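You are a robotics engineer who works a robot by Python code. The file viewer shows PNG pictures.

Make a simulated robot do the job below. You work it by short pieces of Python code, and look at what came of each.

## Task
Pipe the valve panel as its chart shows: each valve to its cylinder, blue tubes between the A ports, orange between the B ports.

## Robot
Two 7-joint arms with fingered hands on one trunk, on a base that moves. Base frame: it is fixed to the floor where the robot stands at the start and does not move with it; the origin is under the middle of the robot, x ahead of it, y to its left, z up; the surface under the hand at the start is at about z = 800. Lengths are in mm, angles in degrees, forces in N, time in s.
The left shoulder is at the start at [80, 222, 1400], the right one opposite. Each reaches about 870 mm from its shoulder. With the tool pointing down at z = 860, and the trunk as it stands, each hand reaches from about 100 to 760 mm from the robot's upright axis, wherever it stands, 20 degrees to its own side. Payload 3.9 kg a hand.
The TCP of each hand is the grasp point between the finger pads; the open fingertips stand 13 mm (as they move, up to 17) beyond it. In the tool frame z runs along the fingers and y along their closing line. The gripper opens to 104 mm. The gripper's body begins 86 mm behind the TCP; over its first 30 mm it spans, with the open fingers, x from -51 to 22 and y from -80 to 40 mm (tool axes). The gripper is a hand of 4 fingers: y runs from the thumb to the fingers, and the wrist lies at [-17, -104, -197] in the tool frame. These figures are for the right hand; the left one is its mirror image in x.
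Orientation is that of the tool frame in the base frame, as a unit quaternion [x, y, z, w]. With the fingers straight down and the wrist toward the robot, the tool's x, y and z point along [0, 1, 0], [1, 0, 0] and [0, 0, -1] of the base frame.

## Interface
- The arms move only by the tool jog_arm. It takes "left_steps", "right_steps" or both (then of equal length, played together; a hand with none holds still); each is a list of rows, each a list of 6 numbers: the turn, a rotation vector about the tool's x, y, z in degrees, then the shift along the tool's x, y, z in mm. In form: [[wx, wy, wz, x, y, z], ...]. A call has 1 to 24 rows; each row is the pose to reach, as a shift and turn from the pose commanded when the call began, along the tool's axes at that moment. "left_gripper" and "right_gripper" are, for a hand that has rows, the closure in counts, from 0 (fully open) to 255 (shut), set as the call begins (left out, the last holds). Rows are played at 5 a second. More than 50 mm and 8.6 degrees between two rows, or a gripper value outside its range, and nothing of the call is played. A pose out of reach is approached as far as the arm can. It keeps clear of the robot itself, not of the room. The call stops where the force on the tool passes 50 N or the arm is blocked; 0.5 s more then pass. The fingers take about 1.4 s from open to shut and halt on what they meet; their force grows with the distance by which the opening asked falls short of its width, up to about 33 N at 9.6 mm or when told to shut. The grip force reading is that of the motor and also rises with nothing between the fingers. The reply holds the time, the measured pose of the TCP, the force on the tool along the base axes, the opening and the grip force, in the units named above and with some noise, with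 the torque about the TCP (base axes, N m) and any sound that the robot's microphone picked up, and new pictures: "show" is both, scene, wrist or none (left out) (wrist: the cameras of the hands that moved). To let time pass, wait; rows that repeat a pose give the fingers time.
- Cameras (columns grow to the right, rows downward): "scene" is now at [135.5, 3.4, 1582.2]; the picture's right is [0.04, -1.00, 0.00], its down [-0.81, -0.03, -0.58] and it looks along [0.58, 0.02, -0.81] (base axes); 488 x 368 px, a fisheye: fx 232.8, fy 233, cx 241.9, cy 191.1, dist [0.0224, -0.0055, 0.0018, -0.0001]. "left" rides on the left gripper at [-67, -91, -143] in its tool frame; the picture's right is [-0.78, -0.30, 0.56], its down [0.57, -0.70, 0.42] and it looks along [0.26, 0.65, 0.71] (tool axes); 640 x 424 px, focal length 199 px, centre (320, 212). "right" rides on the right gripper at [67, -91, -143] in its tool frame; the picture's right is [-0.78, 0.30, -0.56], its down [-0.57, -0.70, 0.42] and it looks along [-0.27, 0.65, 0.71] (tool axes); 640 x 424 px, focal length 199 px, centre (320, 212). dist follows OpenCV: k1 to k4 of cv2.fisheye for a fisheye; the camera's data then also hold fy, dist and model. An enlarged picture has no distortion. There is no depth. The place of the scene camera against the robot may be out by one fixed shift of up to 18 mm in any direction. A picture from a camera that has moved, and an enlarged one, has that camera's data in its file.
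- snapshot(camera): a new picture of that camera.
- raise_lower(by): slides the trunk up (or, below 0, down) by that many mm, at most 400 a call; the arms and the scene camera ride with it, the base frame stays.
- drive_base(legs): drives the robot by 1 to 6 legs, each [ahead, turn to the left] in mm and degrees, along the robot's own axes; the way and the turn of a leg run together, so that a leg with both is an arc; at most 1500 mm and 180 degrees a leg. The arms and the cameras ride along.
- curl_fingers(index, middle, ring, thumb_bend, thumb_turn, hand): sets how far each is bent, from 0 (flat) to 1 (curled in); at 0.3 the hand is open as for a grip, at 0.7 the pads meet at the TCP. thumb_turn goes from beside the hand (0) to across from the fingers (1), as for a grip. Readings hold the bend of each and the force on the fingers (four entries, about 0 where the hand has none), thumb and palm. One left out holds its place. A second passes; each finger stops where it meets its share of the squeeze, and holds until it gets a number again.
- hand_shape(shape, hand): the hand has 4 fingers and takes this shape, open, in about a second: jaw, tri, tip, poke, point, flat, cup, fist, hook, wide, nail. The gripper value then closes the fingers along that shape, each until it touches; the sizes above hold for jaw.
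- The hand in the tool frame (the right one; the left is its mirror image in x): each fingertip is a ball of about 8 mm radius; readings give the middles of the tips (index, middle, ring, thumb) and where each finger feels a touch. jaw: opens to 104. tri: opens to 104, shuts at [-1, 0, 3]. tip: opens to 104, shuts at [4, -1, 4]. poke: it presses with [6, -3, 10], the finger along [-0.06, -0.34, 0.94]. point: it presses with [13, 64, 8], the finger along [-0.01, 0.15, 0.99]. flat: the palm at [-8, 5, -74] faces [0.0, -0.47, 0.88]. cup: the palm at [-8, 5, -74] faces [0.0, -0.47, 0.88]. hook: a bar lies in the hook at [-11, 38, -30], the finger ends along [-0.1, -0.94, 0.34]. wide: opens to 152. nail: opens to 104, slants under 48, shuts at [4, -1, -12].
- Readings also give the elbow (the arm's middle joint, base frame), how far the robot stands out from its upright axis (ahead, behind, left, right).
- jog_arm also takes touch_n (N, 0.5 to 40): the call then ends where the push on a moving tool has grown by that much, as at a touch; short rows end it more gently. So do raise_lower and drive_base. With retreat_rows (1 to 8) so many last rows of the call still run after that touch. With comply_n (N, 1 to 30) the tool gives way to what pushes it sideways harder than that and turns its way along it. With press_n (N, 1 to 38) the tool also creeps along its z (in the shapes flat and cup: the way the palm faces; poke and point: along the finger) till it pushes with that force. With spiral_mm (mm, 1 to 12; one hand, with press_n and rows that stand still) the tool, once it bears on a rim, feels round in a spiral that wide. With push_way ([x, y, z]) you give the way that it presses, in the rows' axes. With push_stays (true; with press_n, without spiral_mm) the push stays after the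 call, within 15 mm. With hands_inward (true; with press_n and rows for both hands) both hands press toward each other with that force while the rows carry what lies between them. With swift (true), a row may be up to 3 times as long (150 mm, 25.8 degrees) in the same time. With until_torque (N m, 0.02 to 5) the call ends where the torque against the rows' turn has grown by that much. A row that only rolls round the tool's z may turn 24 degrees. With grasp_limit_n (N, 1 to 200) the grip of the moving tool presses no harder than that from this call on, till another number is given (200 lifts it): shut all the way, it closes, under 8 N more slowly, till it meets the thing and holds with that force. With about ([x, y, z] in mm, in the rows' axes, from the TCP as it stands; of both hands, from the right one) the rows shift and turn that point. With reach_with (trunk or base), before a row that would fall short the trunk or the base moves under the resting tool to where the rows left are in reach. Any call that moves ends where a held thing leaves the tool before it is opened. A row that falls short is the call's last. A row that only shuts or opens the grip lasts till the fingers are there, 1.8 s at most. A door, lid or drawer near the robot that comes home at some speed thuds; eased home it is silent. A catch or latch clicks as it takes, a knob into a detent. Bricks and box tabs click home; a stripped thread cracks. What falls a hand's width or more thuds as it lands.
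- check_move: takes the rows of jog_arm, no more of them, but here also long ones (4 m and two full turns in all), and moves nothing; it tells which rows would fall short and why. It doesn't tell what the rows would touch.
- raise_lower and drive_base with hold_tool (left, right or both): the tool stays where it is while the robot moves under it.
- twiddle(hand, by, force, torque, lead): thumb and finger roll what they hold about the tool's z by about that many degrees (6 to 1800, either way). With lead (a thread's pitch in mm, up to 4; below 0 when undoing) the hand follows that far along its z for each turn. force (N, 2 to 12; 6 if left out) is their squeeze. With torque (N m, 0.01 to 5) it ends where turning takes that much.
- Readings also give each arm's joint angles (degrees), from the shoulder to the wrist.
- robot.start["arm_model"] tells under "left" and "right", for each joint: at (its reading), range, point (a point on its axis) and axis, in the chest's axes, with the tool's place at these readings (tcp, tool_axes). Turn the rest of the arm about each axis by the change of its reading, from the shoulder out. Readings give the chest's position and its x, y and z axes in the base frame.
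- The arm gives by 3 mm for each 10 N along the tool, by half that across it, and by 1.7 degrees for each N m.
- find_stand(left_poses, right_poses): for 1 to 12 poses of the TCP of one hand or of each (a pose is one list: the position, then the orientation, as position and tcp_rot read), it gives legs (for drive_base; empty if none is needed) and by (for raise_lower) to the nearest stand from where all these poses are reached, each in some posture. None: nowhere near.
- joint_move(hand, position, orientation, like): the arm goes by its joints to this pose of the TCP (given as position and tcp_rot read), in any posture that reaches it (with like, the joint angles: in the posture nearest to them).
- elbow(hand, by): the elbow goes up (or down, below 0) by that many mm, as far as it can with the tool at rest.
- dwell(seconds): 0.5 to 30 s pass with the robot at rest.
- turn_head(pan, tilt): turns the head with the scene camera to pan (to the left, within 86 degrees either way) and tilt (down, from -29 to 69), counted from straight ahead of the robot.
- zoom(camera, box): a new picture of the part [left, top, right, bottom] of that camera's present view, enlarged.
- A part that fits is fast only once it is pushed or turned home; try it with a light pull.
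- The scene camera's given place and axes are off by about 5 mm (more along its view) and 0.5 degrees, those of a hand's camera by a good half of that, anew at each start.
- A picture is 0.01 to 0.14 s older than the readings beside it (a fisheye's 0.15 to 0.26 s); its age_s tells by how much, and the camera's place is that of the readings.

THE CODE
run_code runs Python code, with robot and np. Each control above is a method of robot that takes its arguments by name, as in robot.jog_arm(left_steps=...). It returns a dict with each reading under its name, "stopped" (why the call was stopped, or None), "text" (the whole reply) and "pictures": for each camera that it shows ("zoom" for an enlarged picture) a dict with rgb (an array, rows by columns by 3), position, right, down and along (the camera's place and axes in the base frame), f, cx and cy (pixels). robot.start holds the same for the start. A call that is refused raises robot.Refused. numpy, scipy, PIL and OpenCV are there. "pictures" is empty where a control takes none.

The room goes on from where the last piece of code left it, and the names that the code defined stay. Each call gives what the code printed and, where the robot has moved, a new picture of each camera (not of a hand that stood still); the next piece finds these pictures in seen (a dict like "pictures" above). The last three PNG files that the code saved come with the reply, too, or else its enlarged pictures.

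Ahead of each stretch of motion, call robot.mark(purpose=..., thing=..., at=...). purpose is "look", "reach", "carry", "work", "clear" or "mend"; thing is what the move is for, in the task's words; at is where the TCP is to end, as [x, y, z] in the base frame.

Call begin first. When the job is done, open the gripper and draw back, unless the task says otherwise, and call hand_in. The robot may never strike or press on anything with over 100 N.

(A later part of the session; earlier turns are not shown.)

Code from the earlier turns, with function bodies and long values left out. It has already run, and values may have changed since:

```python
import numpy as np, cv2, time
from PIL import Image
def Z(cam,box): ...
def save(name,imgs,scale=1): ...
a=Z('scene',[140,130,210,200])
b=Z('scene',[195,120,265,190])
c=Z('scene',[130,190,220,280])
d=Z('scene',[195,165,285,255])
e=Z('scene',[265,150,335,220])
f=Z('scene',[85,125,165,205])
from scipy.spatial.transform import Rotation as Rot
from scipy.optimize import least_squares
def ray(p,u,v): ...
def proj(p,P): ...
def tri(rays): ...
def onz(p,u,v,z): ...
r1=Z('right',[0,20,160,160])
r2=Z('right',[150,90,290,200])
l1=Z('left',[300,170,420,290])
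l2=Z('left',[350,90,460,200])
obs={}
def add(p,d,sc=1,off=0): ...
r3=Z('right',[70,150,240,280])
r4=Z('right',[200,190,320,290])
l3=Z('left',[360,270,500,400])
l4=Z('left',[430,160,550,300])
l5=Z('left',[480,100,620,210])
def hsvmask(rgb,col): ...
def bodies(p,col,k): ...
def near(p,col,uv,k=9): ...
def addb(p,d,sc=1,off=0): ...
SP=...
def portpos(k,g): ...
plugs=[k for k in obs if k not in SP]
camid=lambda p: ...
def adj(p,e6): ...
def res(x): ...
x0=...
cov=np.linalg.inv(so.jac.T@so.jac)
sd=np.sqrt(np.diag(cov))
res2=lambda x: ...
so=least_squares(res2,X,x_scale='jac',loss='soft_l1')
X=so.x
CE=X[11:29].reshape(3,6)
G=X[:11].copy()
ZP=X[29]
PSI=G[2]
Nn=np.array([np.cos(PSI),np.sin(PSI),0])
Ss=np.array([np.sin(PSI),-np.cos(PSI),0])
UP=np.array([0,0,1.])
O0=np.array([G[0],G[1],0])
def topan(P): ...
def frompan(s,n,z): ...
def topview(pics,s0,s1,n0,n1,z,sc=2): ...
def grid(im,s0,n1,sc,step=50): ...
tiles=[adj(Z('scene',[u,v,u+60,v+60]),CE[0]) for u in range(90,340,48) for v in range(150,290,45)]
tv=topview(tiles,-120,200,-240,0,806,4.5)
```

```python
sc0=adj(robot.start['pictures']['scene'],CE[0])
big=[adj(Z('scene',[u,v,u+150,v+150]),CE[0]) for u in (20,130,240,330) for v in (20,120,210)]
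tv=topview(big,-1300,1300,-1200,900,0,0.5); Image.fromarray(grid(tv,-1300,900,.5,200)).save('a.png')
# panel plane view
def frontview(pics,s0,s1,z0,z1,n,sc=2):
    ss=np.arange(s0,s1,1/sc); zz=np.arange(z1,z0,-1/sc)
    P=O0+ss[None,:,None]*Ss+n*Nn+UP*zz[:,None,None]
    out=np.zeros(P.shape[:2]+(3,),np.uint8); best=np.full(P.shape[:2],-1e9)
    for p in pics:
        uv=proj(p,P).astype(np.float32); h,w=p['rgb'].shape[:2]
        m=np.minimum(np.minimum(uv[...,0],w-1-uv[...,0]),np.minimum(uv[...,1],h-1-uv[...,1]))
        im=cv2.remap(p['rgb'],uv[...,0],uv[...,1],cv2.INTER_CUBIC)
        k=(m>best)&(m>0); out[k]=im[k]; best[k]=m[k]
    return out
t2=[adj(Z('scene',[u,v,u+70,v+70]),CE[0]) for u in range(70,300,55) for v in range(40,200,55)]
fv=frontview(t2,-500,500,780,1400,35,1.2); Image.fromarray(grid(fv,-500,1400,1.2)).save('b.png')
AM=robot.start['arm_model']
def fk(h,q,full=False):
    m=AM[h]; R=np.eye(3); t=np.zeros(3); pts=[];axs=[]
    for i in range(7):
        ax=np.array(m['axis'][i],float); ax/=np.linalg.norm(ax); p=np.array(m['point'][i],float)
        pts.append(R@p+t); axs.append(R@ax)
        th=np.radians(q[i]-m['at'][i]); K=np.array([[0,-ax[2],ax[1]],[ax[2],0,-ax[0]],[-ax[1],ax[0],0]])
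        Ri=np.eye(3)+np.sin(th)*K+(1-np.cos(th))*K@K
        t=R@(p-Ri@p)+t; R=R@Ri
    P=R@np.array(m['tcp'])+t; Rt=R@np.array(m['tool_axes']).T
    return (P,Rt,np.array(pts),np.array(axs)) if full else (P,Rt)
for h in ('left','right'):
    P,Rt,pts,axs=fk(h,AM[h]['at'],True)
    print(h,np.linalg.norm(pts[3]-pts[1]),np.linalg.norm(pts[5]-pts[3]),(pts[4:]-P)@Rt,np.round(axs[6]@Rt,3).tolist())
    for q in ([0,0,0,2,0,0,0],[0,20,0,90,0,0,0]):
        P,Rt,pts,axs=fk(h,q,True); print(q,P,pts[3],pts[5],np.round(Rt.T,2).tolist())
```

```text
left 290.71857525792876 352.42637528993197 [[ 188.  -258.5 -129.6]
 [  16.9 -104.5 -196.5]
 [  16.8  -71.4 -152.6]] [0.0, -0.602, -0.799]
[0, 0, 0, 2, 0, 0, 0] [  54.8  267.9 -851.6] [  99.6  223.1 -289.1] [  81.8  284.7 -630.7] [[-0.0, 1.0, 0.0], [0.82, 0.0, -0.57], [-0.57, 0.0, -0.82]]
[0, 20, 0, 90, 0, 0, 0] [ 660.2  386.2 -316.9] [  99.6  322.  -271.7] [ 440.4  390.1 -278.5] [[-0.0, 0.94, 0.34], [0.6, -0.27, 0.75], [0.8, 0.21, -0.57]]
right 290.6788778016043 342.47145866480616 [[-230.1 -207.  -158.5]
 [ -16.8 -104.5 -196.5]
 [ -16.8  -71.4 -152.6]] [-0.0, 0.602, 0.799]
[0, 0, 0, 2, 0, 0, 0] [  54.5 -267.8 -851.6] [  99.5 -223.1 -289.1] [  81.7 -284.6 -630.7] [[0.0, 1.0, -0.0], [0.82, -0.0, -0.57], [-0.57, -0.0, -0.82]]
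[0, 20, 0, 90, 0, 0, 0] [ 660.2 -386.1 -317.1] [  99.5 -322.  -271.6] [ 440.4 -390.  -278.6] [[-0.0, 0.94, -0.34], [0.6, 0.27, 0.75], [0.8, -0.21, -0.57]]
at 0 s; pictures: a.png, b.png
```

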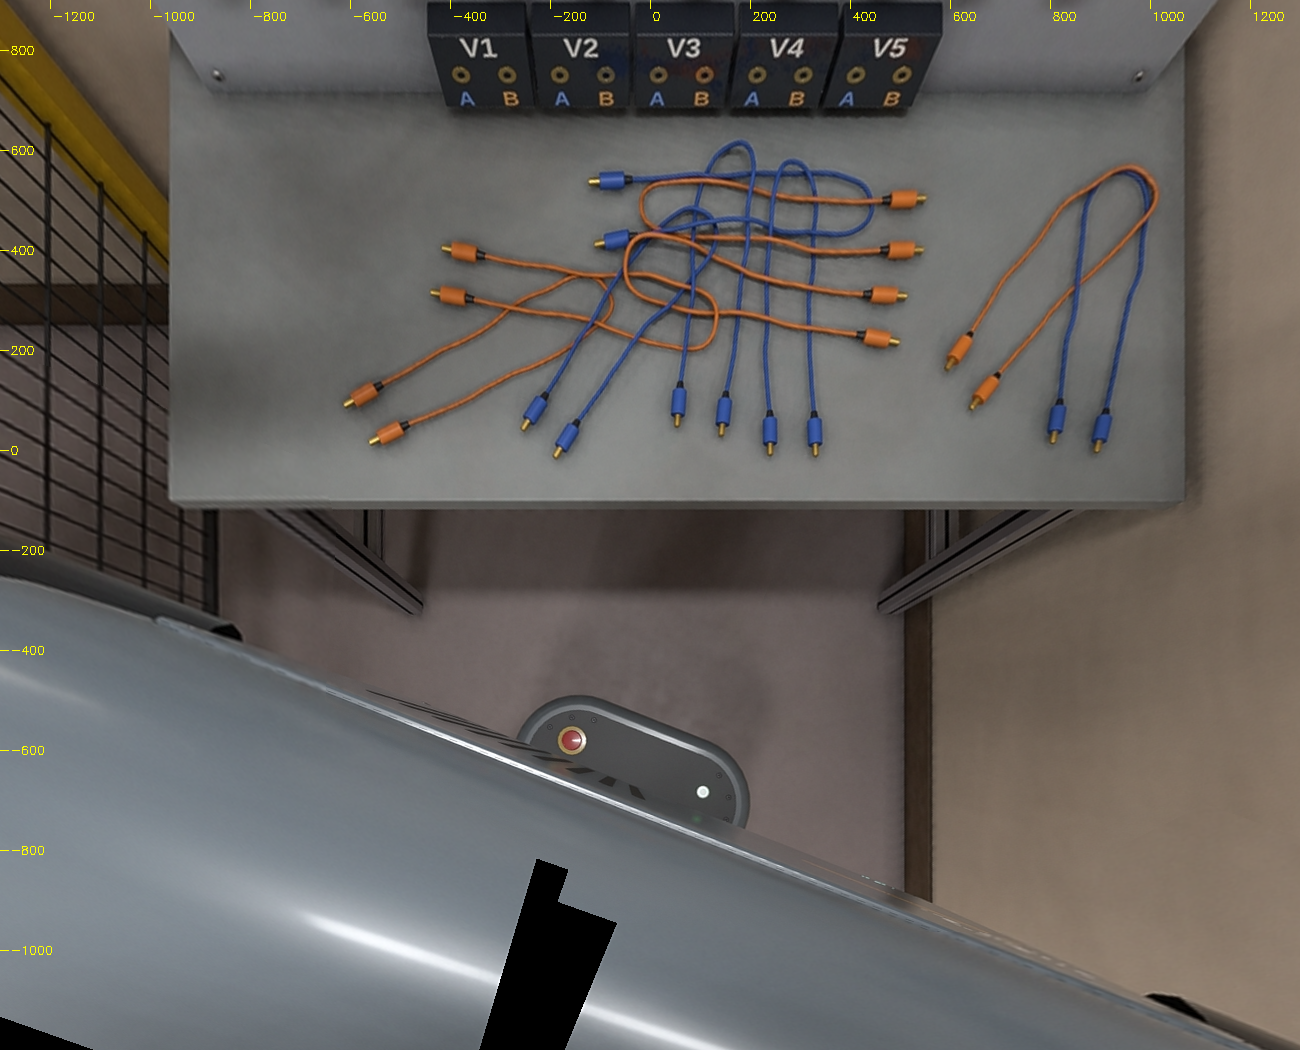

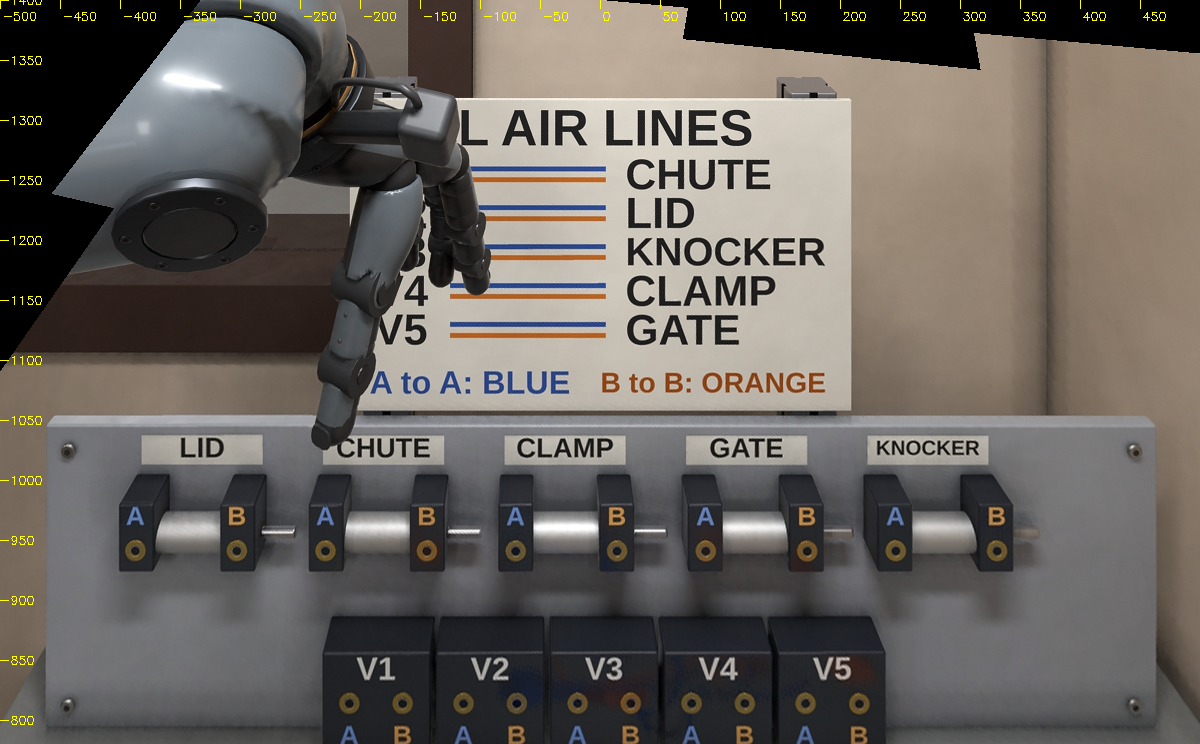

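```python
def Rz(a): return Rot.from_euler('z',a,degrees=True).as_matrix()
def grip_R(h,psi,th,roll=0,pitch=0,opt='A'):
    # psi: pin heading against the panel normal (deg, left +)
    a=Rz(psi)@Nn; t=np.radians(th)
    z=a*np.sin(t)-UP*np.cos(t); x=a*np.cos(t)+UP*np.sin(t)
    if (h=='left')==(opt=='A'): x=-x
    R=np.c_[x,np.cross(z,x),z]
    R=Rot.from_rotvec(a*np.radians(roll)).as_matrix()@R
    return Rot.from_rotvec(np.cross(a,UP)*np.radians(pitch)).as_matrix()@R
LIM={h:np.array(AM[h]['range']) for h in AM}
def stand(s,n,yaw,z=1397): return frompan(s,n,z),Rz(np.degrees(PSI)+yaw)
def pen(h,q,st):
    lo,hi=LIM[h].T; u=(2*q-lo-hi)/(hi-lo)
    P,R,pts,axs=fk(h,q,True); el=pts[3]; sg=1 if h=='left' else -1
    ew=topan(st[0]+st[1]@el)
    return np.sum(u**6)+0.05*np.sum(u**2)+(max(0,ew[0]-400)/50)**2+(max(0,260-max(sg*el[1],el[0]))/50)**2
def ik(h,q,Pw,Rw,st,it=30,ns=True):
    Pc=st[1].T@(Pw-st[0]); Rc=st[1].T@Rw; q=np.array(q,float); lo,hi=LIM[h].T
    for i in range(it):
        P,R,pts,axs=fk(h,q,True)
        e=np.r_[(Pc-P)/300,Rot.from_matrix(Rc@R.T).as_rotvec()]
        J=np.r_[np.cross(axs,P-pts).T/300,axs.T]
        dq=J.T@np.linalg.solve(J@J.T+1e-4*np.eye(6),e)
        if ns and i<it-3:
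            nv=np.linalg.svd(J)[2][-1]; g=(pen(h,q+nv,st)-pen(h,q-nv,st))/2
            dq=dq-nv*np.clip(g*3,-.04,.04)
        m=np.abs(dq).max()
        if m>.3: dq*=.3/m
        q=np.clip(q+np.degrees(dq),lo,hi)
    P,R=fk(h,q); err=np.linalg.norm(Pc-P)+300*np.linalg.norm(Rot.from_matrix(Rc@R.T).as_rotvec())
    return q,err
def margin(h,q): return float(np.min(np.minimum(q-LIM[h][:,0],LIM[h][:,1]-q)))
rng=np.random.default_rng(0)
def allik(h,Pw,Rw,st,n=14):
    out=[]
    for i in range(n):
        q0=np.r_[rng.uniform(0,80),rng.uniform(10,70),rng.uniform(-60,60),80,rng.uniform(-150,150),rng.choice([-60,60]),rng.uniform(-150,150)]
        q,e=ik(h,q0,Pw,Rw,st,50)
        if e<2 and not any(np.abs(q-o).max()<25 for o in out): out.append(q)
    return sorted(out,key=lambda q:pen(h,q,st))
t0=time.time()
st=stand(0,-600,0,1400)
for h in('left','right'):
  for psi,P in ((0,frompan(0,-12,855)),(90,frompan(-200,-150,808)),(-90,frompan(200,-130,808)),(180,frompan(50,-290,808))):
    print(h,psi,[ (np.round(q).astype(int).tolist(),round(margin(h,q))) for q in allik(h,P,grip_R(h,psi,40),st,8)])
print(time.time()-t0)
```

```text
left 0 [([40, -18, -26, 28, 132, 76, -18], 5)]
left 90 []
left -90 [([28, -3, -76, 34, -67, -13, 168], 4)]
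left 180 [([36, 14, -72, 58, 104, -62, -51], 37), ([38, 11, -85, 34, -54, 62, 104], 32), ([25, 3, -38, 32, -104, 75, 106], 26)]
right 0 [([40, -18, -26, 28, 132, 76, -18], 5), ([53, -14, -121, 27, 43, -76, -166], 6)]
right 90 [([39, 3, -82, 55, 163, 25, -49], 1), ([27, 0, -79, 40, -59, -17, 161], 11), ([8, -14, -26, 41, -131, 4, 172], 0), ([4, -21, -22, 38, -79, 0, 110], 2)]
right -90 []
right 180 [([17, 18, -43, 67, 79, -81, -55], 34), ([22, 19, -48, 43, -91, 77, 103], 38)]
3.9945273399353027
at 0 s; pictures: none, as the robot has not moved
```

```python
robot.mark(purpose='reach',thing='orange tube plug',at=[749,-29,810])
r=robot.hand_shape(shape='tip',hand='left'); print(r['text'])
save('a.png',[Z('scene',[60,30,190,160]),Z('left',[150,100,400,350])],1.3)
```

```text
t: 0.9
left_position: [492.9, 233.9, 1294.6]
left_tcp_rot: [0.707, 0.707, 0.001, 0.0]
left_ft_force: [0.4, -0.2, -0.1]
left_wrist_torque: [-0.02, 0.03, -0.02]
left_gripper_width: 98.0
left_grip_force: 0.1
left_shape: tip
left_bend: [0.32, 0.9, 0.92, 0.3, 0.98]
left_finger forces: [0.0, 0.1, 0.1, 0.1, 0.0, 0.0]
left_fingertips: [[-12.8, 58.7, 3.3], [10.6, -2.8, -41.1], [30.5, -7.9, -49.6], [-0.3, -59.3, 1.7]]
left_joint angles: [28.8, 87.0, -14.6, 140.9, 67.2, -80.3, 61.4]
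left_elbow: [158.0, 504.6, 1403.3]
right_position: [477.4, -201.1, 1304.1]
right_tcp_rot: [0.707, 0.707, 0.0, 0.001]
right_ft_force: [0.1, 0.1, 0.0]
right_wrist_torque: [0.0, -0.01, 0.02]
right_gripper_width: 103.6
right_grip_force: 0.0
right_shape: jaw
right_bend: [0.3, 0.3, 0.3, 0.3, 0.98]
right_finger forces: [0.0, 0.1, 0.0, 0.0, 0.0, 0.1]
right_fingertips: [[12.1, 58.9, 2.8], [-10.9, 60.0, 4.7], [-35.1, 58.7, 0.5], [0.3, -59.9, 1.4]]
right_joint angles: [45.1, 86.4, -21.0, 124.0, -103.9, 82.2, -131.2]
right_elbow: [184.0, -494.7, 1425.1]
trunk travel left (down, up): [-850.0, 90.0]
robot x, y, heading: [0.1, 0.3, -0.3]
stands out: [560.0, 235.0, 570.0, 563.0]
chest position: [-0.5, 0.7, 1396.9]
chest axes: [[1.0, 0.0, -0.0001], [0.0, 1.0, 0.0], [0.0001, 0.0, 1.0]]
head pan, tilt: [2.3, 54.3]
at 1 s; pictures: scene, left, a.png
```

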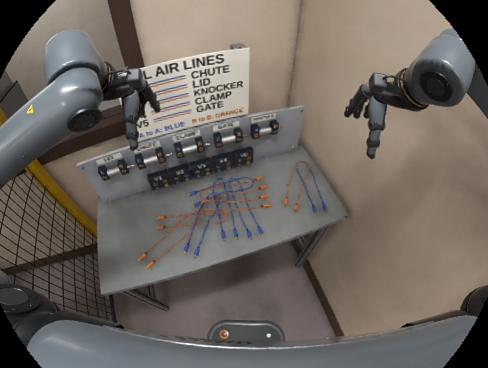

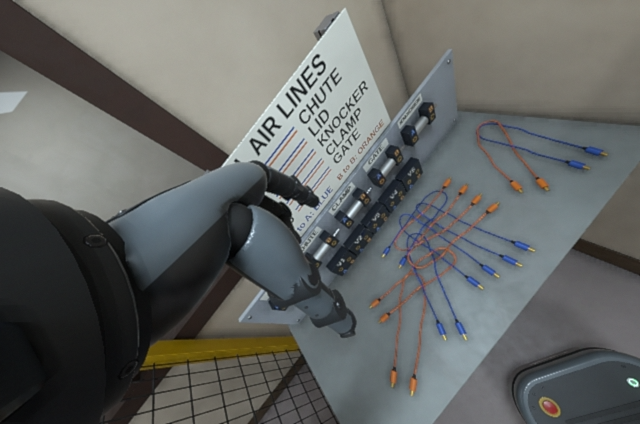

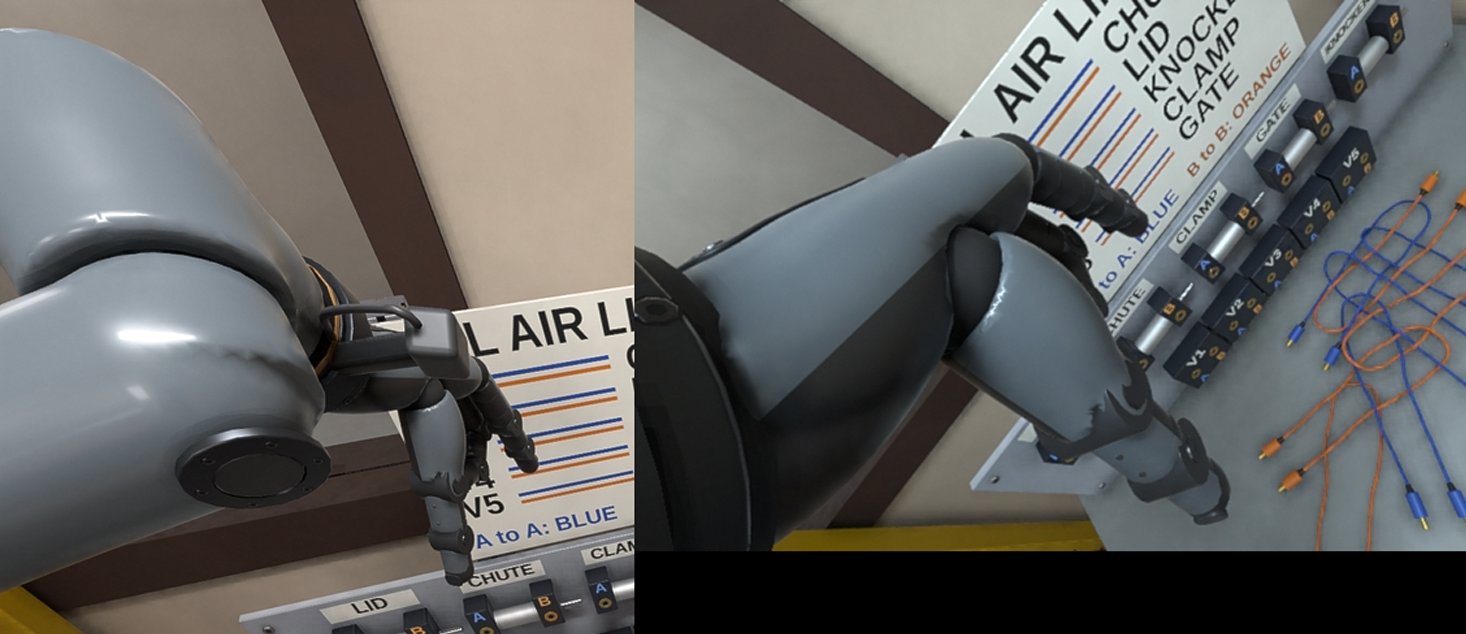

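```python
TH=33
def pp(k): return portpos(k,G)
picks={'O3a':(219,-80,-88),'O4b':(193,-215,-100),'B4b':(133,-305,180),'B3a':(1,-276,177),'O5a':(274,-225,150),'B5b':(412,-302,168)}
ins=['V5B','V4A','V2A','LIA','KNB','GAA']
def evalstand(st,h='left',picks=picks,ins=ins,verbose=False):
    out={}
    for k,(s,n,psi) in picks.items():
        q,e=ik(h,[30,15,-60,60,105,-50 if abs(psi)>130 else 10,-30],frompan(s,n,808),grip_R(h,psi,TH),st,30)
        out[k]=(margin(h,q) if e<2 else -e,q)
    for k in ins:
        best=None
        for roll in (0,25):
            q,e=ik(h,[40,10,-40,60,120,60,-10],pp(k)-Nn*12,grip_R(h,0,TH,roll*(-1 if h=='left' else 1)),st,30)
            m=(margin(h,q) if e<2 else -e)
            if best is None or m>best[0]: best=(m,q,roll)
        out[k]=best
    if verbose:
        for k,v in out.items(): print(k,round(v[0]),np.round(v[1]).astype(int),v[2:] )
    return out
t0=time.time(); R_=[]
for s in (40,120):
  for n in (-590,):
    for yaw in (-20,-35,-50):
      for z in (1200,1275,1350):
        o=evalstand(stand(s,n,yaw,z)); ms=[round(v[0]) for v in o.values()]
        print(s,n,yaw,z,min(ms),ms)
print(time.time()-t0)
```

```text
40 -590 -20 1200 -231 [-231, -201, 17, 15, 38, 25, 1, 3, 15, 3, 2, -22]
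40 -590 -20 1275 -169 [-169, -105, 29, 27, 31, 14, 10, 5, 23, -4, 5, 2]
40 -590 -20 1350 -100 [-100, -25, 44, 42, -24, -57, 5, 11, 24, -5, 6, 3]
40 -590 -35 1200 -243 [-243, -143, 7, 10, 44, 47, 4, 6, 12, -32, -11, -16]
40 -590 -35 1275 -149 [-149, -46, 20, 21, 45, 39, 4, 7, 20, -82, 3, 2]
40 -590 -35 1350 -84 [-67, 4, 34, 35, 43, 27, 11, 15, 21, -84, 10, 6]
40 -590 -50 1200 -217 [-217, -78, 0, -71, 39, 42, 4, 1, 7, -155, -10, -14]
40 -590 -50 1275 -224 [-117, 2, 13, 21, 51, 54, 8, 9, 10, -224, -6, 3]
40 -590 -50 1350 -202 [-32, 11, 28, 34, 52, 50, 9, 18, 14, -202, 6, 3]
120 -590 -20 1200 -263 [-263, -128, 11, 16, 39, 41, 0, 4, 18, 0, -19, -24]
120 -590 -20 1275 -165 [-165, -44, 23, 27, 40, 35, 3, 12, 18, -42, 4, 3]
120 -590 -20 1350 -82 [-82, 3, 38, 42, 36, 24, 10, 21, 19, -62, 6, 6]
120 -590 -35 1200 -199 [-199, -58, 4, 12, 40, 40, 7, 6, 9, -95, -23, -19]
120 -590 -35 1275 -188 [-108, 3, 16, 25, 47, 52, 6, 15, 11, -188, -25, 2]
120 -590 -35 1350 -204 [-31, 12, 31, 38, 47, 45, 11, 23, 13, -204, 3, 9]
120 -590 -50 1200 -326 [-123, -103, 5, -104, 29, 27, 6, 8, -23, -326, -11, -19]
120 -590 -50 1275 -357 [-46, 7, 14, 9, 40, 39, 5, 16, 1, -357, -22, 2]
120 -590 -50 1350 -316 [3, 21, 28, 27, 55, 54, 14, 21, 6, -316, 8, 10]
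11.030879259109497
at 1 s; pictures: none, as the robot has not moved
```

```python
for st_ in ((80,-590,-25,1350),(80,-590,-25,1275)):
  st=stand(*st_); print(st_)
  for k,(s,n,psi) in list(picks.items())+[('mid',(170,-200,-135)),('mid2',(170,-120,-45))]:
    print(k,[(np.round(q).astype(int).tolist(),round(margin('left',q))) for q in allik('left',frompan(s,n,808 if k[0]!='m' else 900),grip_R('left',psi,TH),st,10)])
  for k in ins:
    print(k,[(np.round(q).astype(int).tolist(),round(margin('left',q))) for q in allik('left',pp(k)-Nn*12,grip_R('left',0,TH,-25),st,10)])
```

```text
(80, -590, -25, 1350)
O3a [([1, 24, -45, 84, -27, -33, 111], 47)]
O4b [([-25, 16, -38, 99, -26, -25, 78], 39), ([11, 48, -63, 109, 164, 41, -64], 0), ([-25, 16, -20, 101, -164, 25, -144], 0), ([-33, -6, -8, 97, -145, 27, 172], 0)]
B4b [([-10, 28, -31, 105, 66, -69, -35], 39), ([29, 55, -88, 88, -47, 29, 111], 56), ([45, 55, -111, 93, -13, 20, 87], 36), ([74, 37, -135, 88, -142, -26, -114], 12)]
B3a [([-6, 54, -39, 83, -74, 61, 106], 54), ([-17, 36, -16, 104, 78, -79, -51], 36), ([71, 50, -141, 88, -152, -37, -118], 6)]
O5a [([37, 7, -45, 51, 82, -81, -57], 30), ([48, 10, -84, 25, -52, 71, 97], 23), ([42, 6, -50, 22, -88, 78, 99], 20)]
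B5b [([47, -2, -69, 44, 100, -51, -38], 21), ([53, -5, -110, 22, -18, 49, 108], 18)]
mid [([14, 66, -69, 118, 14, -16, 76], 26), ([1, 58, -51, 121, 34, -26, 48], 23), ([-14, 38, -31, 121, 43, -43, 21], 23), ([41, 70, -86, 106, -113, 3, -140], 32), ([18, 66, -62, 104, -98, 13, -169], 3), ([-20, 11, -3, 104, -126, 62, 158], 14)]
mid2 [([-11, 11, -44, 101, -47, -77, 131], 34), ([-13, 10, -29, 116, 141, 77, -70], 23), ([83, 28, -120, 103, -141, 83, 17], 23)]
V5B [([65, 31, -95, 70, -130, 72, 21], 34), ([60, 33, -102, 86, 43, -76, -141], 31), ([17, 8, -22, 80, 164, 88, -22], 0)]
V4A [([71, 49, -111, 89, -129, 62, 31], 35), ([48, 55, -97, 103, 29, -74, -143], 29), ([46, 54, -78, 91, -145, 74, 16], 19), ([-2, 9, -23, 91, -23, -81, 159], 13), ([-3, 7, -4, 100, 160, 81, -42], 4)]
V2A [([-17, 8, 0, 102, -18, -68, 135], 31), ([21, 78, -79, 110, 16, -60, -152], 20)]
LIA [([-26, 28, 31, 109, 21, -72, 110], 35), ([1, 5, 55, 106, 1, -80, 79], 28), ([-40, 50, 35, 96, -134, 59, -71], 26)]
KNB [([83, 21, -98, 62, -112, 79, 18], 36), ([76, 24, -96, 83, 59, -86, -144], 28), ([33, -6, -18, 76, 156, 102, -26], 8), ([31, -10, -31, 67, -22, -100, 170], 2)]
GAA [([55, 64, -74, 107, -134, 85, 14], 30), ([49, 65, -83, 121, 36, -88, -150], 22), ([2, 9, -22, 108, -22, -100, 151], 15), ([1, 6, -3, 116, 160, 99, -50], 4)]
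(80, -590, -25, 1275)
O3a [([-6, 19, -36, 100, -17, -44, 89], 42), ([7, 37, -53, 101, -17, -46, 114], 43)]
O4b [([-29, 16, -38, 116, -18, -37, 67], 28)]
B4b [([-9, 39, -33, 120, 71, -68, -23], 24), ([34, 64, -87, 102, -53, 29, 123], 42), ([3, 51, -45, 99, -86, 54, 136], 36), ([66, 62, -112, 119, 130, -12, -39], 25), ([86, 44, -137, 103, -141, -23, -112], 10)]
B3a [([-4, 72, -38, 119, 105, -53, -44], 25), ([-21, 45, -13, 118, 84, -79, -42], 26), ([-18, 46, -14, 96, -90, 78, 118], 37)]
O5a [([46, 25, -64, 73, 103, -72, -44], 43), ([43, 20, -61, 49, -77, 77, 115], 38)]
B5b [([46, 10, -67, 70, 90, -53, -19], 33), ([38, 1, -49, 45, -96, 63, 134], 24), ([78, 7, -129, 61, 18, 33, 100], 18)]
mid [([34, 79, -85, 128, -1, -14, 104], 16), ([1, 65, -46, 133, 36, -32, 53], 11), ([-19, 22, -19, 132, 40, -66, 14], 12), ([6, 67, -39, 116, -106, 28, -161], 11), ([-19, 8, 0, 117, -130, 73, 166], 6)]
mid2 [([-9, 11, -45, 113, -45, -87, 122], 28), ([82, 42, -107, 116, -143, 93, 6], 21), ([-12, 10, -28, 128, 143, 86, -78], 16)]
V5B [([66, 39, -86, 83, -131, 83, 19], 32), ([69, 40, -102, 100, 49, -81, -139], 33), ([17, 6, -36, 86, -16, -98, 169], 3)]
V4A [([57, 62, -84, 102, -136, 78, 18], 28), ([53, 63, -94, 116, 34, -81, -145], 27), ([-2, 9, -22, 103, -22, -92, 153], 19)]
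V2A [([22, 88, -56, 112, -140, 63, 4], 24), ([-16, 7, 2, 114, -16, -80, 129], 30)]
LIA [([53, 5, 96, 107, -34, -82, 36], 28), ([-19, 25, 41, 116, 21, -87, 102], 28), ([-41, 50, 46, 102, -131, 70, -74], 25), ([42, 2, 104, 117, 162, 88, -153], 2)]
KNB [([93, 26, -100, 70, -103, 82, 18], 33), ([92, 29, -103, 92, 73, -84, -142], 30), ([35, -9, -13, 85, 150, 111, -35], 4), ([36, -8, -31, 76, -18, -110, 167], 5)]
GAA [([54, 69, -63, 113, -129, 93, 9], 22), ([59, 72, -82, 130, 47, -92, -150], 14), ([7, 9, -21, 116, -21, -111, 146], 4), ([6, 6, -1, 123, 159, 111, -56], 4)]
at 1 s; pictures: none, as the robot has not moved
```

```python
from scipy.spatial.transform import Slerp
LAST=[r]
def pose(h,r=None):
    r=r or LAST[0]; return np.array(r[h+'_position'],float),Rot.from_quat(r[h+'_tcp_rot']).as_matrix()
def curstand(r=None):
    r=r or LAST[0]; return np.array(r['chest position'],float),np.array(r['chest axes'],float).T
def torows(P0,R0,poses):
    return [np.r_[np.degrees(Rot.from_matrix(R0.T@R).as_rotvec()),R0.T@(P-P0)].tolist() for P,R in poses]
def emul(st,poses):
    c,Rc=curstand(); M=Rc@st[1].T
    return [(c+M@(P-st[0]),M@R) for P,R in poses]
def seq(pk,port,roll=0,h='left'):
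    s,n,psi=pk
    if h=='left' and psi>90: psi-=360
    if h=='right' and psi<-90: psi+=360
    Pp=frompan(s,n,808); Pi=pp(port)-Nn*12
    out=[(Pp+UP*80,grip_R(h,psi,TH)),(Pp,grip_R(h,psi,TH)),(Pp+UP*60,grip_R(h,psi,TH))]
    Pa=Pi-Nn*50; Pa0=Pp+UP*60
    for t in (.5,1): out.append((Pa0+(Pa-Pa0)*t,grip_R(h,psi*(1-t),TH,roll*t)))
    out.append((Pi,grip_R(h,0,TH,roll)))
    return out
st=stand(80,-590,-25,1350)
P0,R0=pose('left')
ps=seq(picks['O3a'],'V5B')+seq(picks['B4b'],'V5A')
t=robot.check_move(left_steps=torows(P0,R0,emul(st,ps))); print(t)
```

```text
{'stopped': None, 'text': 'every row is in reach\nleft fingertips at the last pose, as now bent (base frame): [[542.0, 232.0, 905.0], [529.0, 158.0, 929.0], [512.0, 145.0, 926.0], [582.0, 120.0, 900.0]]', 'every row is in reach': '', 'left fingertips at the last pose, as now bent (base frame)': [[542.0, 232.0, 905.0], [529.0, 158.0, 929.0], [512.0, 145.0, 926.0], [582.0, 120.0, 900.0]], 'pictures': {}}
at 1 s; pictures: scene
```

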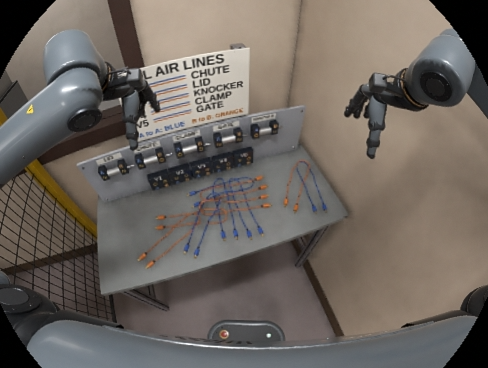

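```python
def chk(h,poses,st=None):
    P0,R0=pose(h)
    if st is not None: poses=emul(st,poses)
    try: t=robot.check_move(**{h+'_steps':torows(P0,R0,poses)})['text']
    except robot.Refused as ex: return 'REF '+str(ex)
    return 'ok' if t.startswith('every') else t.split('\n'+h+' fingertips')[0]
jobs=[('O3a','V5B'),('O4b','V4B'),('B4b','V5A'),('B3a','V4A'),('O5a','V3B'),('B5b','V2A'),('B5b','LIA'),('O5a','KNB'),('O3a','GAB')]
for st_ in ((80,-590,-25,1350),(40,-620,-22,1320),(0,-600,-25,1320),(80,-640,-22,1320)):
    print(st_)
    for pk,po in jobs: print('  ',pk,po,chk('left',seq(picks[pk],po),stand(*st_))[:260])
```

```text
(80, -590, -25, 1350)
   O3a V5B ok
   O4b V4B ok
   B4b V5A left hand would fall short: row 5 (row 5: the arm would meet the robot's body; short by 121.0 mm and 90.0 degrees; another posture of the arm reaches the last pose; with reach_with the robot looks for a place from which the rows are in reach)
   B3a V4A left hand would fall short: row 5 (row 5: the arm would meet the robot's body; short by 98.0 mm and 81.0 degrees; another posture of the arm reaches the last pose; with reach_with the robot looks for a place from which the rows are in reach)
   O5a V3B ok
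   B5b V2A ok
   B5b LIA ok
   O5a KNB left hand would fall short: row 5 (row 5: the arm would meet the robot's body; short by 6.0 mm and 7.0 degrees; another posture of the arm reaches the last pose; with reach_with the robot looks for a place from which the rows are in reach)
   O3a GAB ok
(40, -620, -22, 1320)
   O3a V5B left hand would fall short: row 6 (row 6: the arm would meet the robot's body; short by 30.0 mm and 1.0 degrees; the last pose is in reach with the trunk moved by -100.0 mm; with reach_with the robot looks for a place from which the rows are in reach)
   O4b V4B ok
   B4b V5A ok
   B3a V4A ok
   O5a V3B left hand would fall short: row 2 (row 2: the arm is stretched; short by 9.0 mm and 0.0 degrees; another posture of the arm reaches the last pose; with reach_with the robot looks for a place from which the rows are in reach)
   B5b V2A left hand would fall short: row 2 (row 2: the arm is stretched; short by 29.0 mm and 0.0 degrees; another posture of the arm reaches the last pose; with reach_with the robot looks for a place from which the rows are in reach)
   B5b LIA left hand would fall short: row 2 (row 2: the arm is stretched; short by 29.0 mm and 0.0 degrees; another posture of the arm reaches the last pose; with reach_with the robot looks for a place from which the rows are in reach)
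   O5a KNB left hand would fall short: row 2, 5, 6 (row 2: the arm is stretched; short by 9.0 mm and 0.0 degrees; the last pose is in reach with the trunk moved by -200.0 mm; with reach_with the robot looks for a place from which the rows are in reach)
   O3a GAB left hand would fall short: row 5 (row 5: the arm would meet the robot's body; short by 4.0 mm and 3.0 degrees; another posture of the arm reaches the last pose; with reach_with the robot looks for a place from which the rows are in reach)
(0, -600, -25, 1320)
   O3a V5B left hand would fall short: row 5, 6 (row 5: the arm would meet the robot's body; short by 3.0 mm and 8.0 degrees; the last pose is in reach with the trunk moved by -100.0 mm; with reach_with the robot looks for a place from which the rows are in reach)
   O4b V4B ok
   B4b V5A ok
   B3a V4A left hand would fall short: row 5 (row 5: the arm would meet the robot's body; short by 101.0 mm and 83.0 degrees; another posture of the arm reaches the last pose; with reach_with the robot looks for a place from which the rows are in reach)
   O5a V3B left hand would fall short: row 2 (row 2: the arm is stretched; short by 13.0 mm and 0.0 degrees; another posture of the arm reaches the last pose; with reach_with the robot looks for a place from which the rows are in reach)
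   B5b V2A left hand would fall short: row 2, 3 (row 2: the arm would meet the robot's body; short by 52.0 mm and 0.0 degrees; another posture of the arm reaches the last pose; with reach_with the robot looks for a place from which the rows are in reach)
   B5b LIA left hand would fall short: row 2, 3 (row 2: the arm would meet the robot's body; short by 52.0 mm and 0.0 degrees; another posture of the arm reaches the last pose; with reach_with the robot looks for a place from which the rows are in reach)
   O5a KNB left hand would fall short: row 2, 5, 6 (row 2: the arm is stretched; short by 13.0 mm and 0.0 degrees; no clear posture reaches the last pose from here; it does with the base 100.0 mm ahead and 0.0 to the left and the trunk moved by -300.0; it does with the t
   O3a GAB left hand would fall short: row 5 (row 5: the arm would meet the robot's body; short by 12.0 mm and 8.0 degrees; another posture of the arm reaches the last pose; with reach_with the robot looks for a place from which the rows are in reach)
(80, -640, -22, 1320)
   O3a V5B ok
   O4b V4B ok
   B4b V5A ok
   B3a V4A ok
   O5a V3B ok
   B5b V2A ok
   B5b LIA ok
   O5a KNB left hand would fall short: row 6 (row 6: the arm would meet the robot's body; short by 9.0 mm and 0.0 degrees; the last pose is in reach with the trunk moved by -50.0 mm; with reach_with the robot looks for a place from which the rows are in reach)
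   O3a GAB ok
at 1 s; pictures: scene
```

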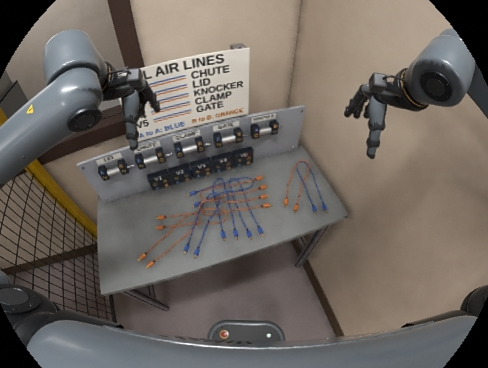

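```python
for st_ in ((100,-635,-22,1300),(100,-635,-28,1300),(110,-640,-22,1280),(100,-630,-18,1310)):
    print(st_,[ (pk,po,c_[27:110]) for pk,po in jobs for c_ in [chk('left',seq(picks[pk],po),stand(*st_))] if c_!='ok'])
q0=np.array(r['right_joint angles']); cs=curstand()
for qp in ([-45,12,-25,125,-10,-45,90],[-40,10,-15,120,-10,-50,70],[-35,8,-15,125,0,-60,60]):
    qp=np.array(qp,float); print('park',qp)
    for t in np.linspace(0,1,6):
        P,R,pts,ax=fk('right',q0+(qp-q0)*t,True)
        W=lambda p: topan(cs[0]+cs[1]@p)
        print('  ',P,pts[3],pts[5],'| s',round(W(P)[0]),round(W(pts[3])[0]),round(W(pts[5])[0]),'n',round(W(P)[1]))
```

```text
(100, -635, -22, 1300) [('O5a', 'KNB', " row 5 (row 5: the arm would meet the robot's body; short by 4.0 mm and 5.0 degrees")]
(100, -635, -28, 1300) [('O5a', 'KNB', " row 5 (row 5: the arm would meet the robot's body; short by 6.0 mm and 6.0 degrees")]
(110, -640, -22, 1280) [('O5a', 'KNB', " row 5 (row 5: the arm would meet the robot's body; short by 8.0 mm and 9.0 degrees")]
(100, -630, -18, 1310) []
park [-45.  12. -25. 125. -10. -45.  90.]
   [ 477.7 -201.8  -92.8] [ 183.7 -493.6   27.5] [ 373.2 -218.7  103.7] | s 279 441 256 n -396
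   [ 434.8  -40.4 -113.5] [ 184.6 -483.7  -69.3] [ 381.4 -216.1   13.4] | s 113 432 256 n -376
   [470.3 -22.2 -74.8] [ 136.4 -456.1 -161.3] [ 370.4 -221.8  -72.8] | s 109 389 257 n -336
   [ 524.6 -106.2 -157.6] [  51.8 -407.  -224.2] [ 339.1 -230.3 -158.1] | s 207 312 254 n -317
   [ 476.8 -170.3 -330.7] [ -45.6 -336.7 -243.1] [ 283.6 -233.3 -238.4] | s 249 211 236 n -385
   [ 334.8 -167.6 -476.6] [-128.5 -249.9 -217.5] [ 206.5 -222.6 -302.5] | s 194 99 198 n -516
park [-40.  10. -15. 120. -10. -50.  70.]
   [ 477.7 -201.8  -92.8] [ 183.7 -493.6   27.5] [ 373.2 -218.7  103.7] | s 279 441 256 n -396
   [447.4 -42.1 -92.5] [ 188.1 -482.6  -68.1] [ 385.7 -219.9   27.5] | s 119 433 261 n -365
   [496.6 -41.4 -35.3] [ 145.8 -454.  -160.5] [ 385.  -234.   -51.3] | s 136 390 274 n -319
   [ 566.8 -162.7 -118.2] [  68.  -404.7 -226.7] [ 364.5 -254.8 -138.8] | s 275 316 286 n -299
   [ 516.2 -260.1 -325.2] [ -24.2 -335.1 -252.2] [ 314.4 -271.7 -230.6] | s 347 217 283 n -382
   [ 342.8 -257.1 -505.4] [-105.2 -250.  -235.1] [ 232.1 -272.8 -312.2] | s 280 108 254 n -542
park [-35.   8. -15. 125.   0. -60.  60.]
   [ 477.7 -201.8  -92.8] [ 183.7 -493.6   27.5] [ 373.2 -218.7  103.7] | s 279 441 256 n -396
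   [438.4 -29.5 -74.9] [ 191.7 -481.2  -67.8] [ 380.7 -214.9   35.2] | s 104 433 255 n -369
   [488.8 -35.5   7.2] [ 154.8 -450.8 -161. ] [ 380.5 -226.4  -33.3] | s 128 391 266 n -324
   [ 572.4 -167.   -73.7] [  83.1 -399.9 -230.1] [ 367.2 -246.2 -111.5] | s 281 317 279 n -295
   [ 530.5 -251.9 -294.6] [  -3.6 -329.4 -260.9] [ 329.7 -262.5 -197.8] | s 345 219 280 n -365
   [ 367.  -215.8 -470.9] [ -81.5 -244.3 -250.4] [ 264.5 -263.7 -278.6] | s 251 112 257 n -504
at 1 s; pictures: scene
```

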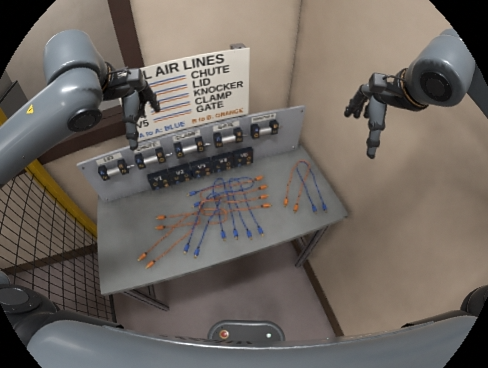

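```python
def upd(r):
    LAST[0]=r
    if r.get('stopped'): print('STOPPED:',r['stopped'])
    return r
qp=np.array([-58,12,-18,118,-10,-55,85.])
P,R,pts,ax=fk('right',qp,True); print(P,pts[3],pts[5])
Pw=cs[0]+cs[1]@P; Rw=cs[1]@R
robot.mark(purpose='clear',thing='right arm, away from the wall',at=Pw.tolist())
try:
    r=upd(robot.joint_move(hand='right',position=Pw.tolist(),orientation=Rot.from_matrix(Rw).as_quat().tolist(),like=qp.tolist())); print(r['text'])
except robot.Refused as ex: print('refused',ex)
```

```text
[ 144.1 -258.6 -577.6] [-176.2 -238.5 -169.4] [ 113.8 -270.3 -356.8]
t: 5.5
left_position: [493.0, 234.0, 1294.6]
left_tcp_rot: [0.707, 0.707, 0.001, 0.0]
left_ft_force: [-0.4, 0.1, 0.8]
left_wrist_torque: [-0.03, -0.01, -0.01]
left_gripper_width: 98.2
left_grip_force: 0.0
left_shape: tip
left_bend: [0.32, 0.93, 0.95, 0.3, 0.98]
left_finger forces: [0.0, 0.0, 0.0, 0.1, 0.1, 0.0]
left_fingertips: [[-12.8, 58.7, 3.3], [10.8, -3.2, -45.4], [30.4, -6.7, -53.3], [-0.3, -59.3, 1.7]]
left_joint angles: [28.9, 87.0, -14.6, 140.8, 67.3, -80.3, 61.4]
left_elbow: [157.3, 504.7, 1400.6]
right_position: [142.9, -258.4, 820.3]
right_tcp_rot: [0.957, 0.143, 0.001, -0.252]
right_ft_force: [0.3, 0.7, -0.1]
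right_wrist_torque: [-0.02, 0.01, 0.0]
right_gripper_width: 103.6
right_grip_force: 0.0
right_shape: jaw
right_bend: [0.3, 0.3, 0.3, 0.3, 0.98]
right_finger forces: [0.1, 0.0, 0.1, 0.0, 0.0, 0.1]
right_fingertips: [[12.1, 58.9, 2.8], [-10.9, 60.0, 4.7], [-35.2, 60.4, -0.2], [0.3, -59.9, 1.4]]
right_joint angles: [-57.9, 15.3, -19.5, 118.3, -9.9, -54.6, 88.5]
right_elbow: [-176.4, -254.5, 1229.5]
trunk travel left (down, up): [-850.0, 90.0]
robot x, y, heading: [0.1, 0.3, -0.3]
stands out: [560.0, 248.0, 570.0, 347.0]
chest position: [1.2, -0.5, 1397.2]
chest axes: [[1.0, 0.0, 0.0], [0.0, 1.0, -0.0001], [0.0, 0.0001, 1.0]]
head pan, tilt: [2.3, 54.3]
at 5 s; pictures: scene, right
```

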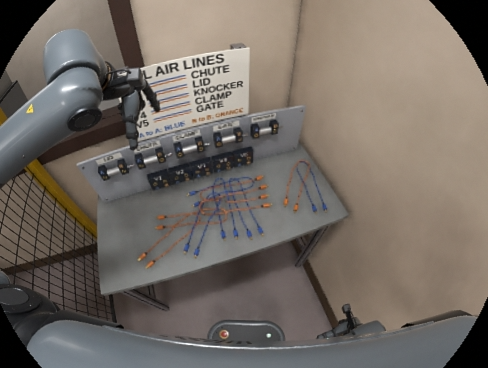

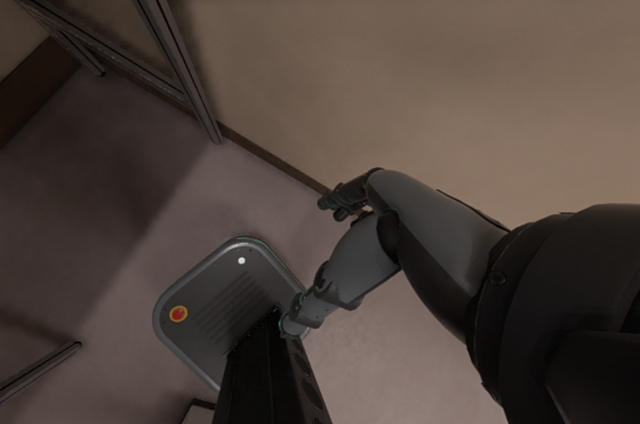

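```python
def legs_to(s,n,yaw,back=False):
    x,y,hd=LAST[0]['robot x, y, heading']; T=frompan(s,n,0); d=T[:2]-[x,y]
    b_=np.degrees(np.arctan2(d[1],d[0]))+(180 if back else 0); wrap=lambda a:(a+180)%360-180
    return [[0,float(wrap(b_-hd))],[float(np.linalg.norm(d))*(-1 if back else 1),0],[0,float(wrap(np.degrees(PSI)+yaw-b_))]]
L=legs_to(92,-632,-20); print(L)
robot.mark(purpose='reach',thing='orange tube plug',at=[749,-29,810])
r=upd(robot.drive_base(legs=L))
print(r['robot x, y, heading'],topan(r['chest position']))
if not r['stopped']:
    r=upd(robot.raise_lower(by=-87))
    r=upd(robot.turn_head(pan=15,tilt=55)); print(r['text'])
```

```text
[[0, -31.08567495245191], [221.22562345411615, 0], [0, 33.053806385777534]]
[194.3, -113.7, 1.7] [  94.2 -623.9 1396.3]
t: 13.2
left_position: [681.9, 137.0, 1207.6]
left_tcp_rot: [0.697, 0.717, 0.001, 0.0]
left_ft_force: [0.7, 0.7, -0.6]
left_wrist_torque: [-0.01, 0.0, 0.01]
left_gripper_width: 98.2
left_grip_force: 0.2
left_shape: tip
left_bend: [0.32, 0.93, 0.95, 0.3, 0.98]
left_finger forces: [0.1, 0.1, 0.0, 0.0, 0.0, 0.1]
left_fingertips: [[-12.8, 58.7, 3.3], [10.8, -3.2, -45.4], [30.4, -6.7, -53.3], [-0.3, -59.3, 1.7]]
left_joint angles: [28.8, 87.0, -14.5, 140.8, 67.3, -80.3, 61.3]
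left_elbow: [337.2, 396.0, 1314.2]
right_position: [348.7, -365.9, 732.6]
right_tcp_rot: [0.955, 0.155, -0.003, -0.251]
right_ft_force: [1.5, 0.6, 0.2]
right_wrist_torque: [0.01, -0.01, 0.01]
right_gripper_width: 103.6
right_grip_force: 0.1
right_shape: jaw
right_bend: [0.3, 0.3, 0.3, 0.3, 0.98]
right_finger forces: [0.0, 0.0, 0.0, 0.0, 0.1, 0.0]
right_fingertips: [[12.1, 58.9, 2.8], [-10.9, 60.0, 4.7], [-35.2, 60.4, -0.2], [0.3, -59.9, 1.4]]
right_joint angles: [-57.7, 15.3, -19.5, 118.1, -9.8, -54.7, 88.6]
right_elbow: [26.8, -375.0, 1142.4]
trunk travel left (down, up): [-762.0, 178.0]
robot x, y, heading: [194.2, -113.7, 1.7]
stands out: [560.0, 248.0, 570.0, 347.0]
chest position: [196.1, -114.0, 1310.6]
chest axes: [[0.9995, 0.03, 0.0], [-0.03, 0.9995, 0.0], [0.0, 0.0, 1.0]]
head pan, tilt: [15.1, 54.9]
at 13 s; pictures: scene, right, left
```

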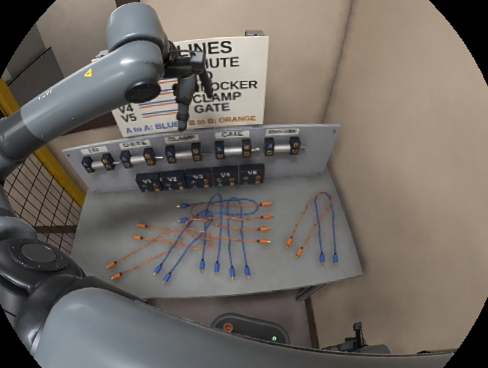

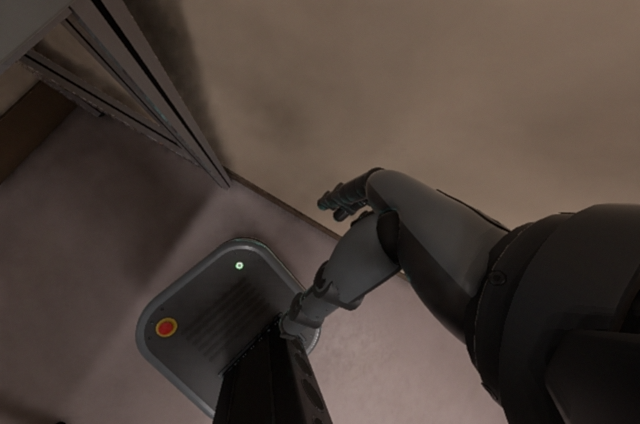

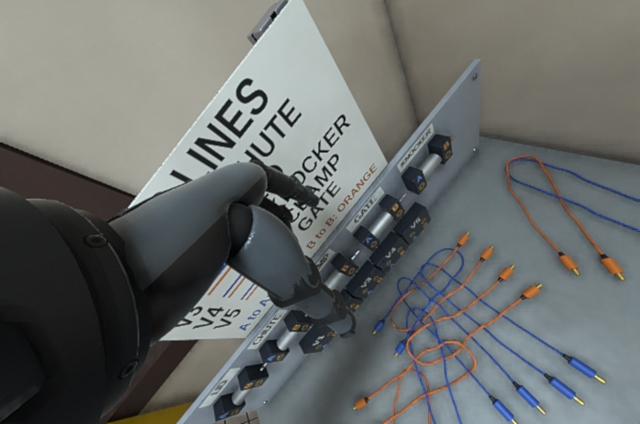

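```python
def camR(p): return np.c_[p['right'],p['down'],p['along']]
# errors in the camera's own frame (pos, rot); the scene camera has also a shift in the robot's frame
CAL={}
for i,c_ in enumerate(('scene','left','right')):
    Rc=camR(robot.start['pictures'][c_]); CAL[c_]=np.r_[Rc.T@CE[i,:3],Rc.T@CE[i,3:]]
CAL['shift']=CE[0,:3].copy(); CAL['scene'][:3]=0
def cor(p,cal=None):
    cal=cal or CAL; e=cal[p['cam']]; Rc=camR(p); q=dict(p)
    q['position']=p['position']+Rc@e[:3]
    if p['cam']=='scene': q['position']=q['position']+p['chestR']@cal['shift']
    R2=Rc@Rot.from_rotvec(e[3:]).as_matrix(); q['right'],q['down'],q['along']=R2.T
    return q
def tag(p,cam,r=None):
    p=dict(p); p['cam']=cam; p['chestR']=curstand(r)[1]; return p
def ZZ(cam,box): return tag(Z(cam,[float(x) for x in box]),cam)
def snap(cam): return tag(robot.snapshot(camera=cam)['pictures'][cam],cam)
def zoomat(cam,P,half,full=None):
    full=full or snap(cam); u,v=proj(cor(full),P); h,w=full['rgb'].shape[:2]
    hw=half*(w/h if cam!='scene' else 1)
    u=np.clip(u,hw,w-hw); v=np.clip(v,half,h-half)
    return ZZ(cam,[u-hw,v-half,u+hw,v+half])
def rect(p,C,e1,e2,half,sc):
    g=(np.arange(int(2*half*sc)+1)-half*sc)/sc
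    P=C+g[None,:,None]*e1-g[:,None,None]*e2
    uv=proj(p,P).astype(np.float32)
    return cv2.remap(p['rgb'],uv[...,0],uv[...,1],cv2.INTER_CUBIC)
def ringfind(p,C,half=22,sc=5,ro=7.8,ri=3.6):
    im=rect(p,C,Ss,UP,half,sc); f_=im.astype(np.float32)
    gold=np.clip((f_[...,0]+f_[...,1])/2-f_[...,2],0,None); gold=np.minimum(gold,np.clip(3*(f_[...,1]-f_[...,2]),0,None))
    k=int((ro+2)*sc); yy,xx=np.mgrid[-k:k+1,-k:k+1]/sc; rr=np.hypot(xx,yy)
    T=cv2.GaussianBlur(((rr<ro)&(rr>ri)).astype(np.float32),(0,0),2)
    M=cv2.matchTemplate(gold,T,cv2.TM_CCOEFF_NORMED); _,mx,_,(x,y)=cv2.minMaxLoc(M)
    ds=(x+k)/sc-half; dz=-((y+k)/sc-half)
    im=im.copy(); cv2.circle(im,(x+k,y+k),int(ro*sc),(0,255,0),1); cv2.circle(im,(x+k,y+k),1,(0,255,0),1)
    return C+Ss*ds+UP*dz,mx,im
PO=[]  # port observations
for k,o in obs.items():
    if k in SP:
        for p,u,v in o:
            q={a_:b_ for a_,b_ in p.items() if a_!='rgb'}; q['cam']=('scene','left','right')[camid(p)]; q['chestR']=np.eye(3)
            PO.append((k,q,np.array([u,v]),1.0))
def lookports(cam,keys,half=30,thr=.75,store=True,full=None):
    full=full or snap(cam); ims=[]; out={}
    for k in keys:
        u,v=proj(cor(full),pp(k)); h,w=full['rgb'].shape[:2]
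        if not(5<u<w-5 and 5<v<h-5): continue
        z=zoomat(cam,pp(k),half,full); P,mx,im=ringfind(cor(z),pp(k))
        cv2.putText(im,'%s %.2f'%(k,mx),(2,14),0,.5,(255,255,0),1); ims.append(im)
        if mx>thr:
            out[k]=P
            if store: PO.append((k,{a_:b_ for a_,b_ in z.items() if a_!='rgb'},proj(cor(z),P),0.7))
    return out,ims
def mosaic(ims,n):
    ims=list(ims)
    while len(ims)%n: ims.append(np.zeros_like(ims[0]))
    return np.vstack([np.hstack(ims[i:i+n]) for i in range(0,len(ims),n)])
o1,i1=lookports('scene',list(SP),30); o2,i2=lookports('left',list(SP),35)
Image.fromarray(mosaic(i1,7)).save('a.png'); Image.fromarray(mosaic(i2,7)).save('b.png')
for k in SP: print(k,topan(o1[k])-topan(pp(k)) if k in o1 else None,topan(o2[k])-topan(pp(k)) if k in o2 else None)
```

```text
V1A [0. 0. 0.] [2.8 0.  1.6]
V1B [ 0.2 -0.   0. ] [ 2.4 -0.   1.4]
V2A [ 0.4  0.  -0.2] None
V2B [ 0.2 -0.   0.4] [2.2 0.  1.6]
V3A [0.6 0.  0. ] [2.  0.  1.6]
V3B [0.4 0.  0.4] [ 1.8 -0.   1.8]
V4A [0.6 0.  0.4] [ 1.6 -0.   1.8]
V4B [0.4 0.  0.4] [1.4 0.  1.8]
V5A [0.6 0.  0.6] [1.2 0.  1.6]
V5B [0.4 0.  0.8] [ 0.8 -0.   1.8]
LIA [-0.6 -0.  -0.2] [ 3.8 -0.   1.6]
LIB [-0.4 -0.  -0.2] [ 3.4 -0.   1.6]
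CHA [-0.2  0.   0.2] [3.  0.  1.4]
CHB [0.  0.  0.2] [ 2.6 -0.   1.4]
CLA [ 0.2 -0.   0.2] None
CLB [ 0.2 -0.   0.4] [ 1.6 -0.   1.6]
GAA [ 0.2 -0.   0.4] [1.4 0.  1.8]
GAB [ 0.2 -0.   0.6] [ 0.8 -0.   1.8]
KNA [ 0.2 -0.   0.8] [ 0.2 -0.   1.8]
KNB [ 0.2 -0.   0.8] [-0.4 -0.   1.8]
at 13 s; pictures: a.png, b.png
```

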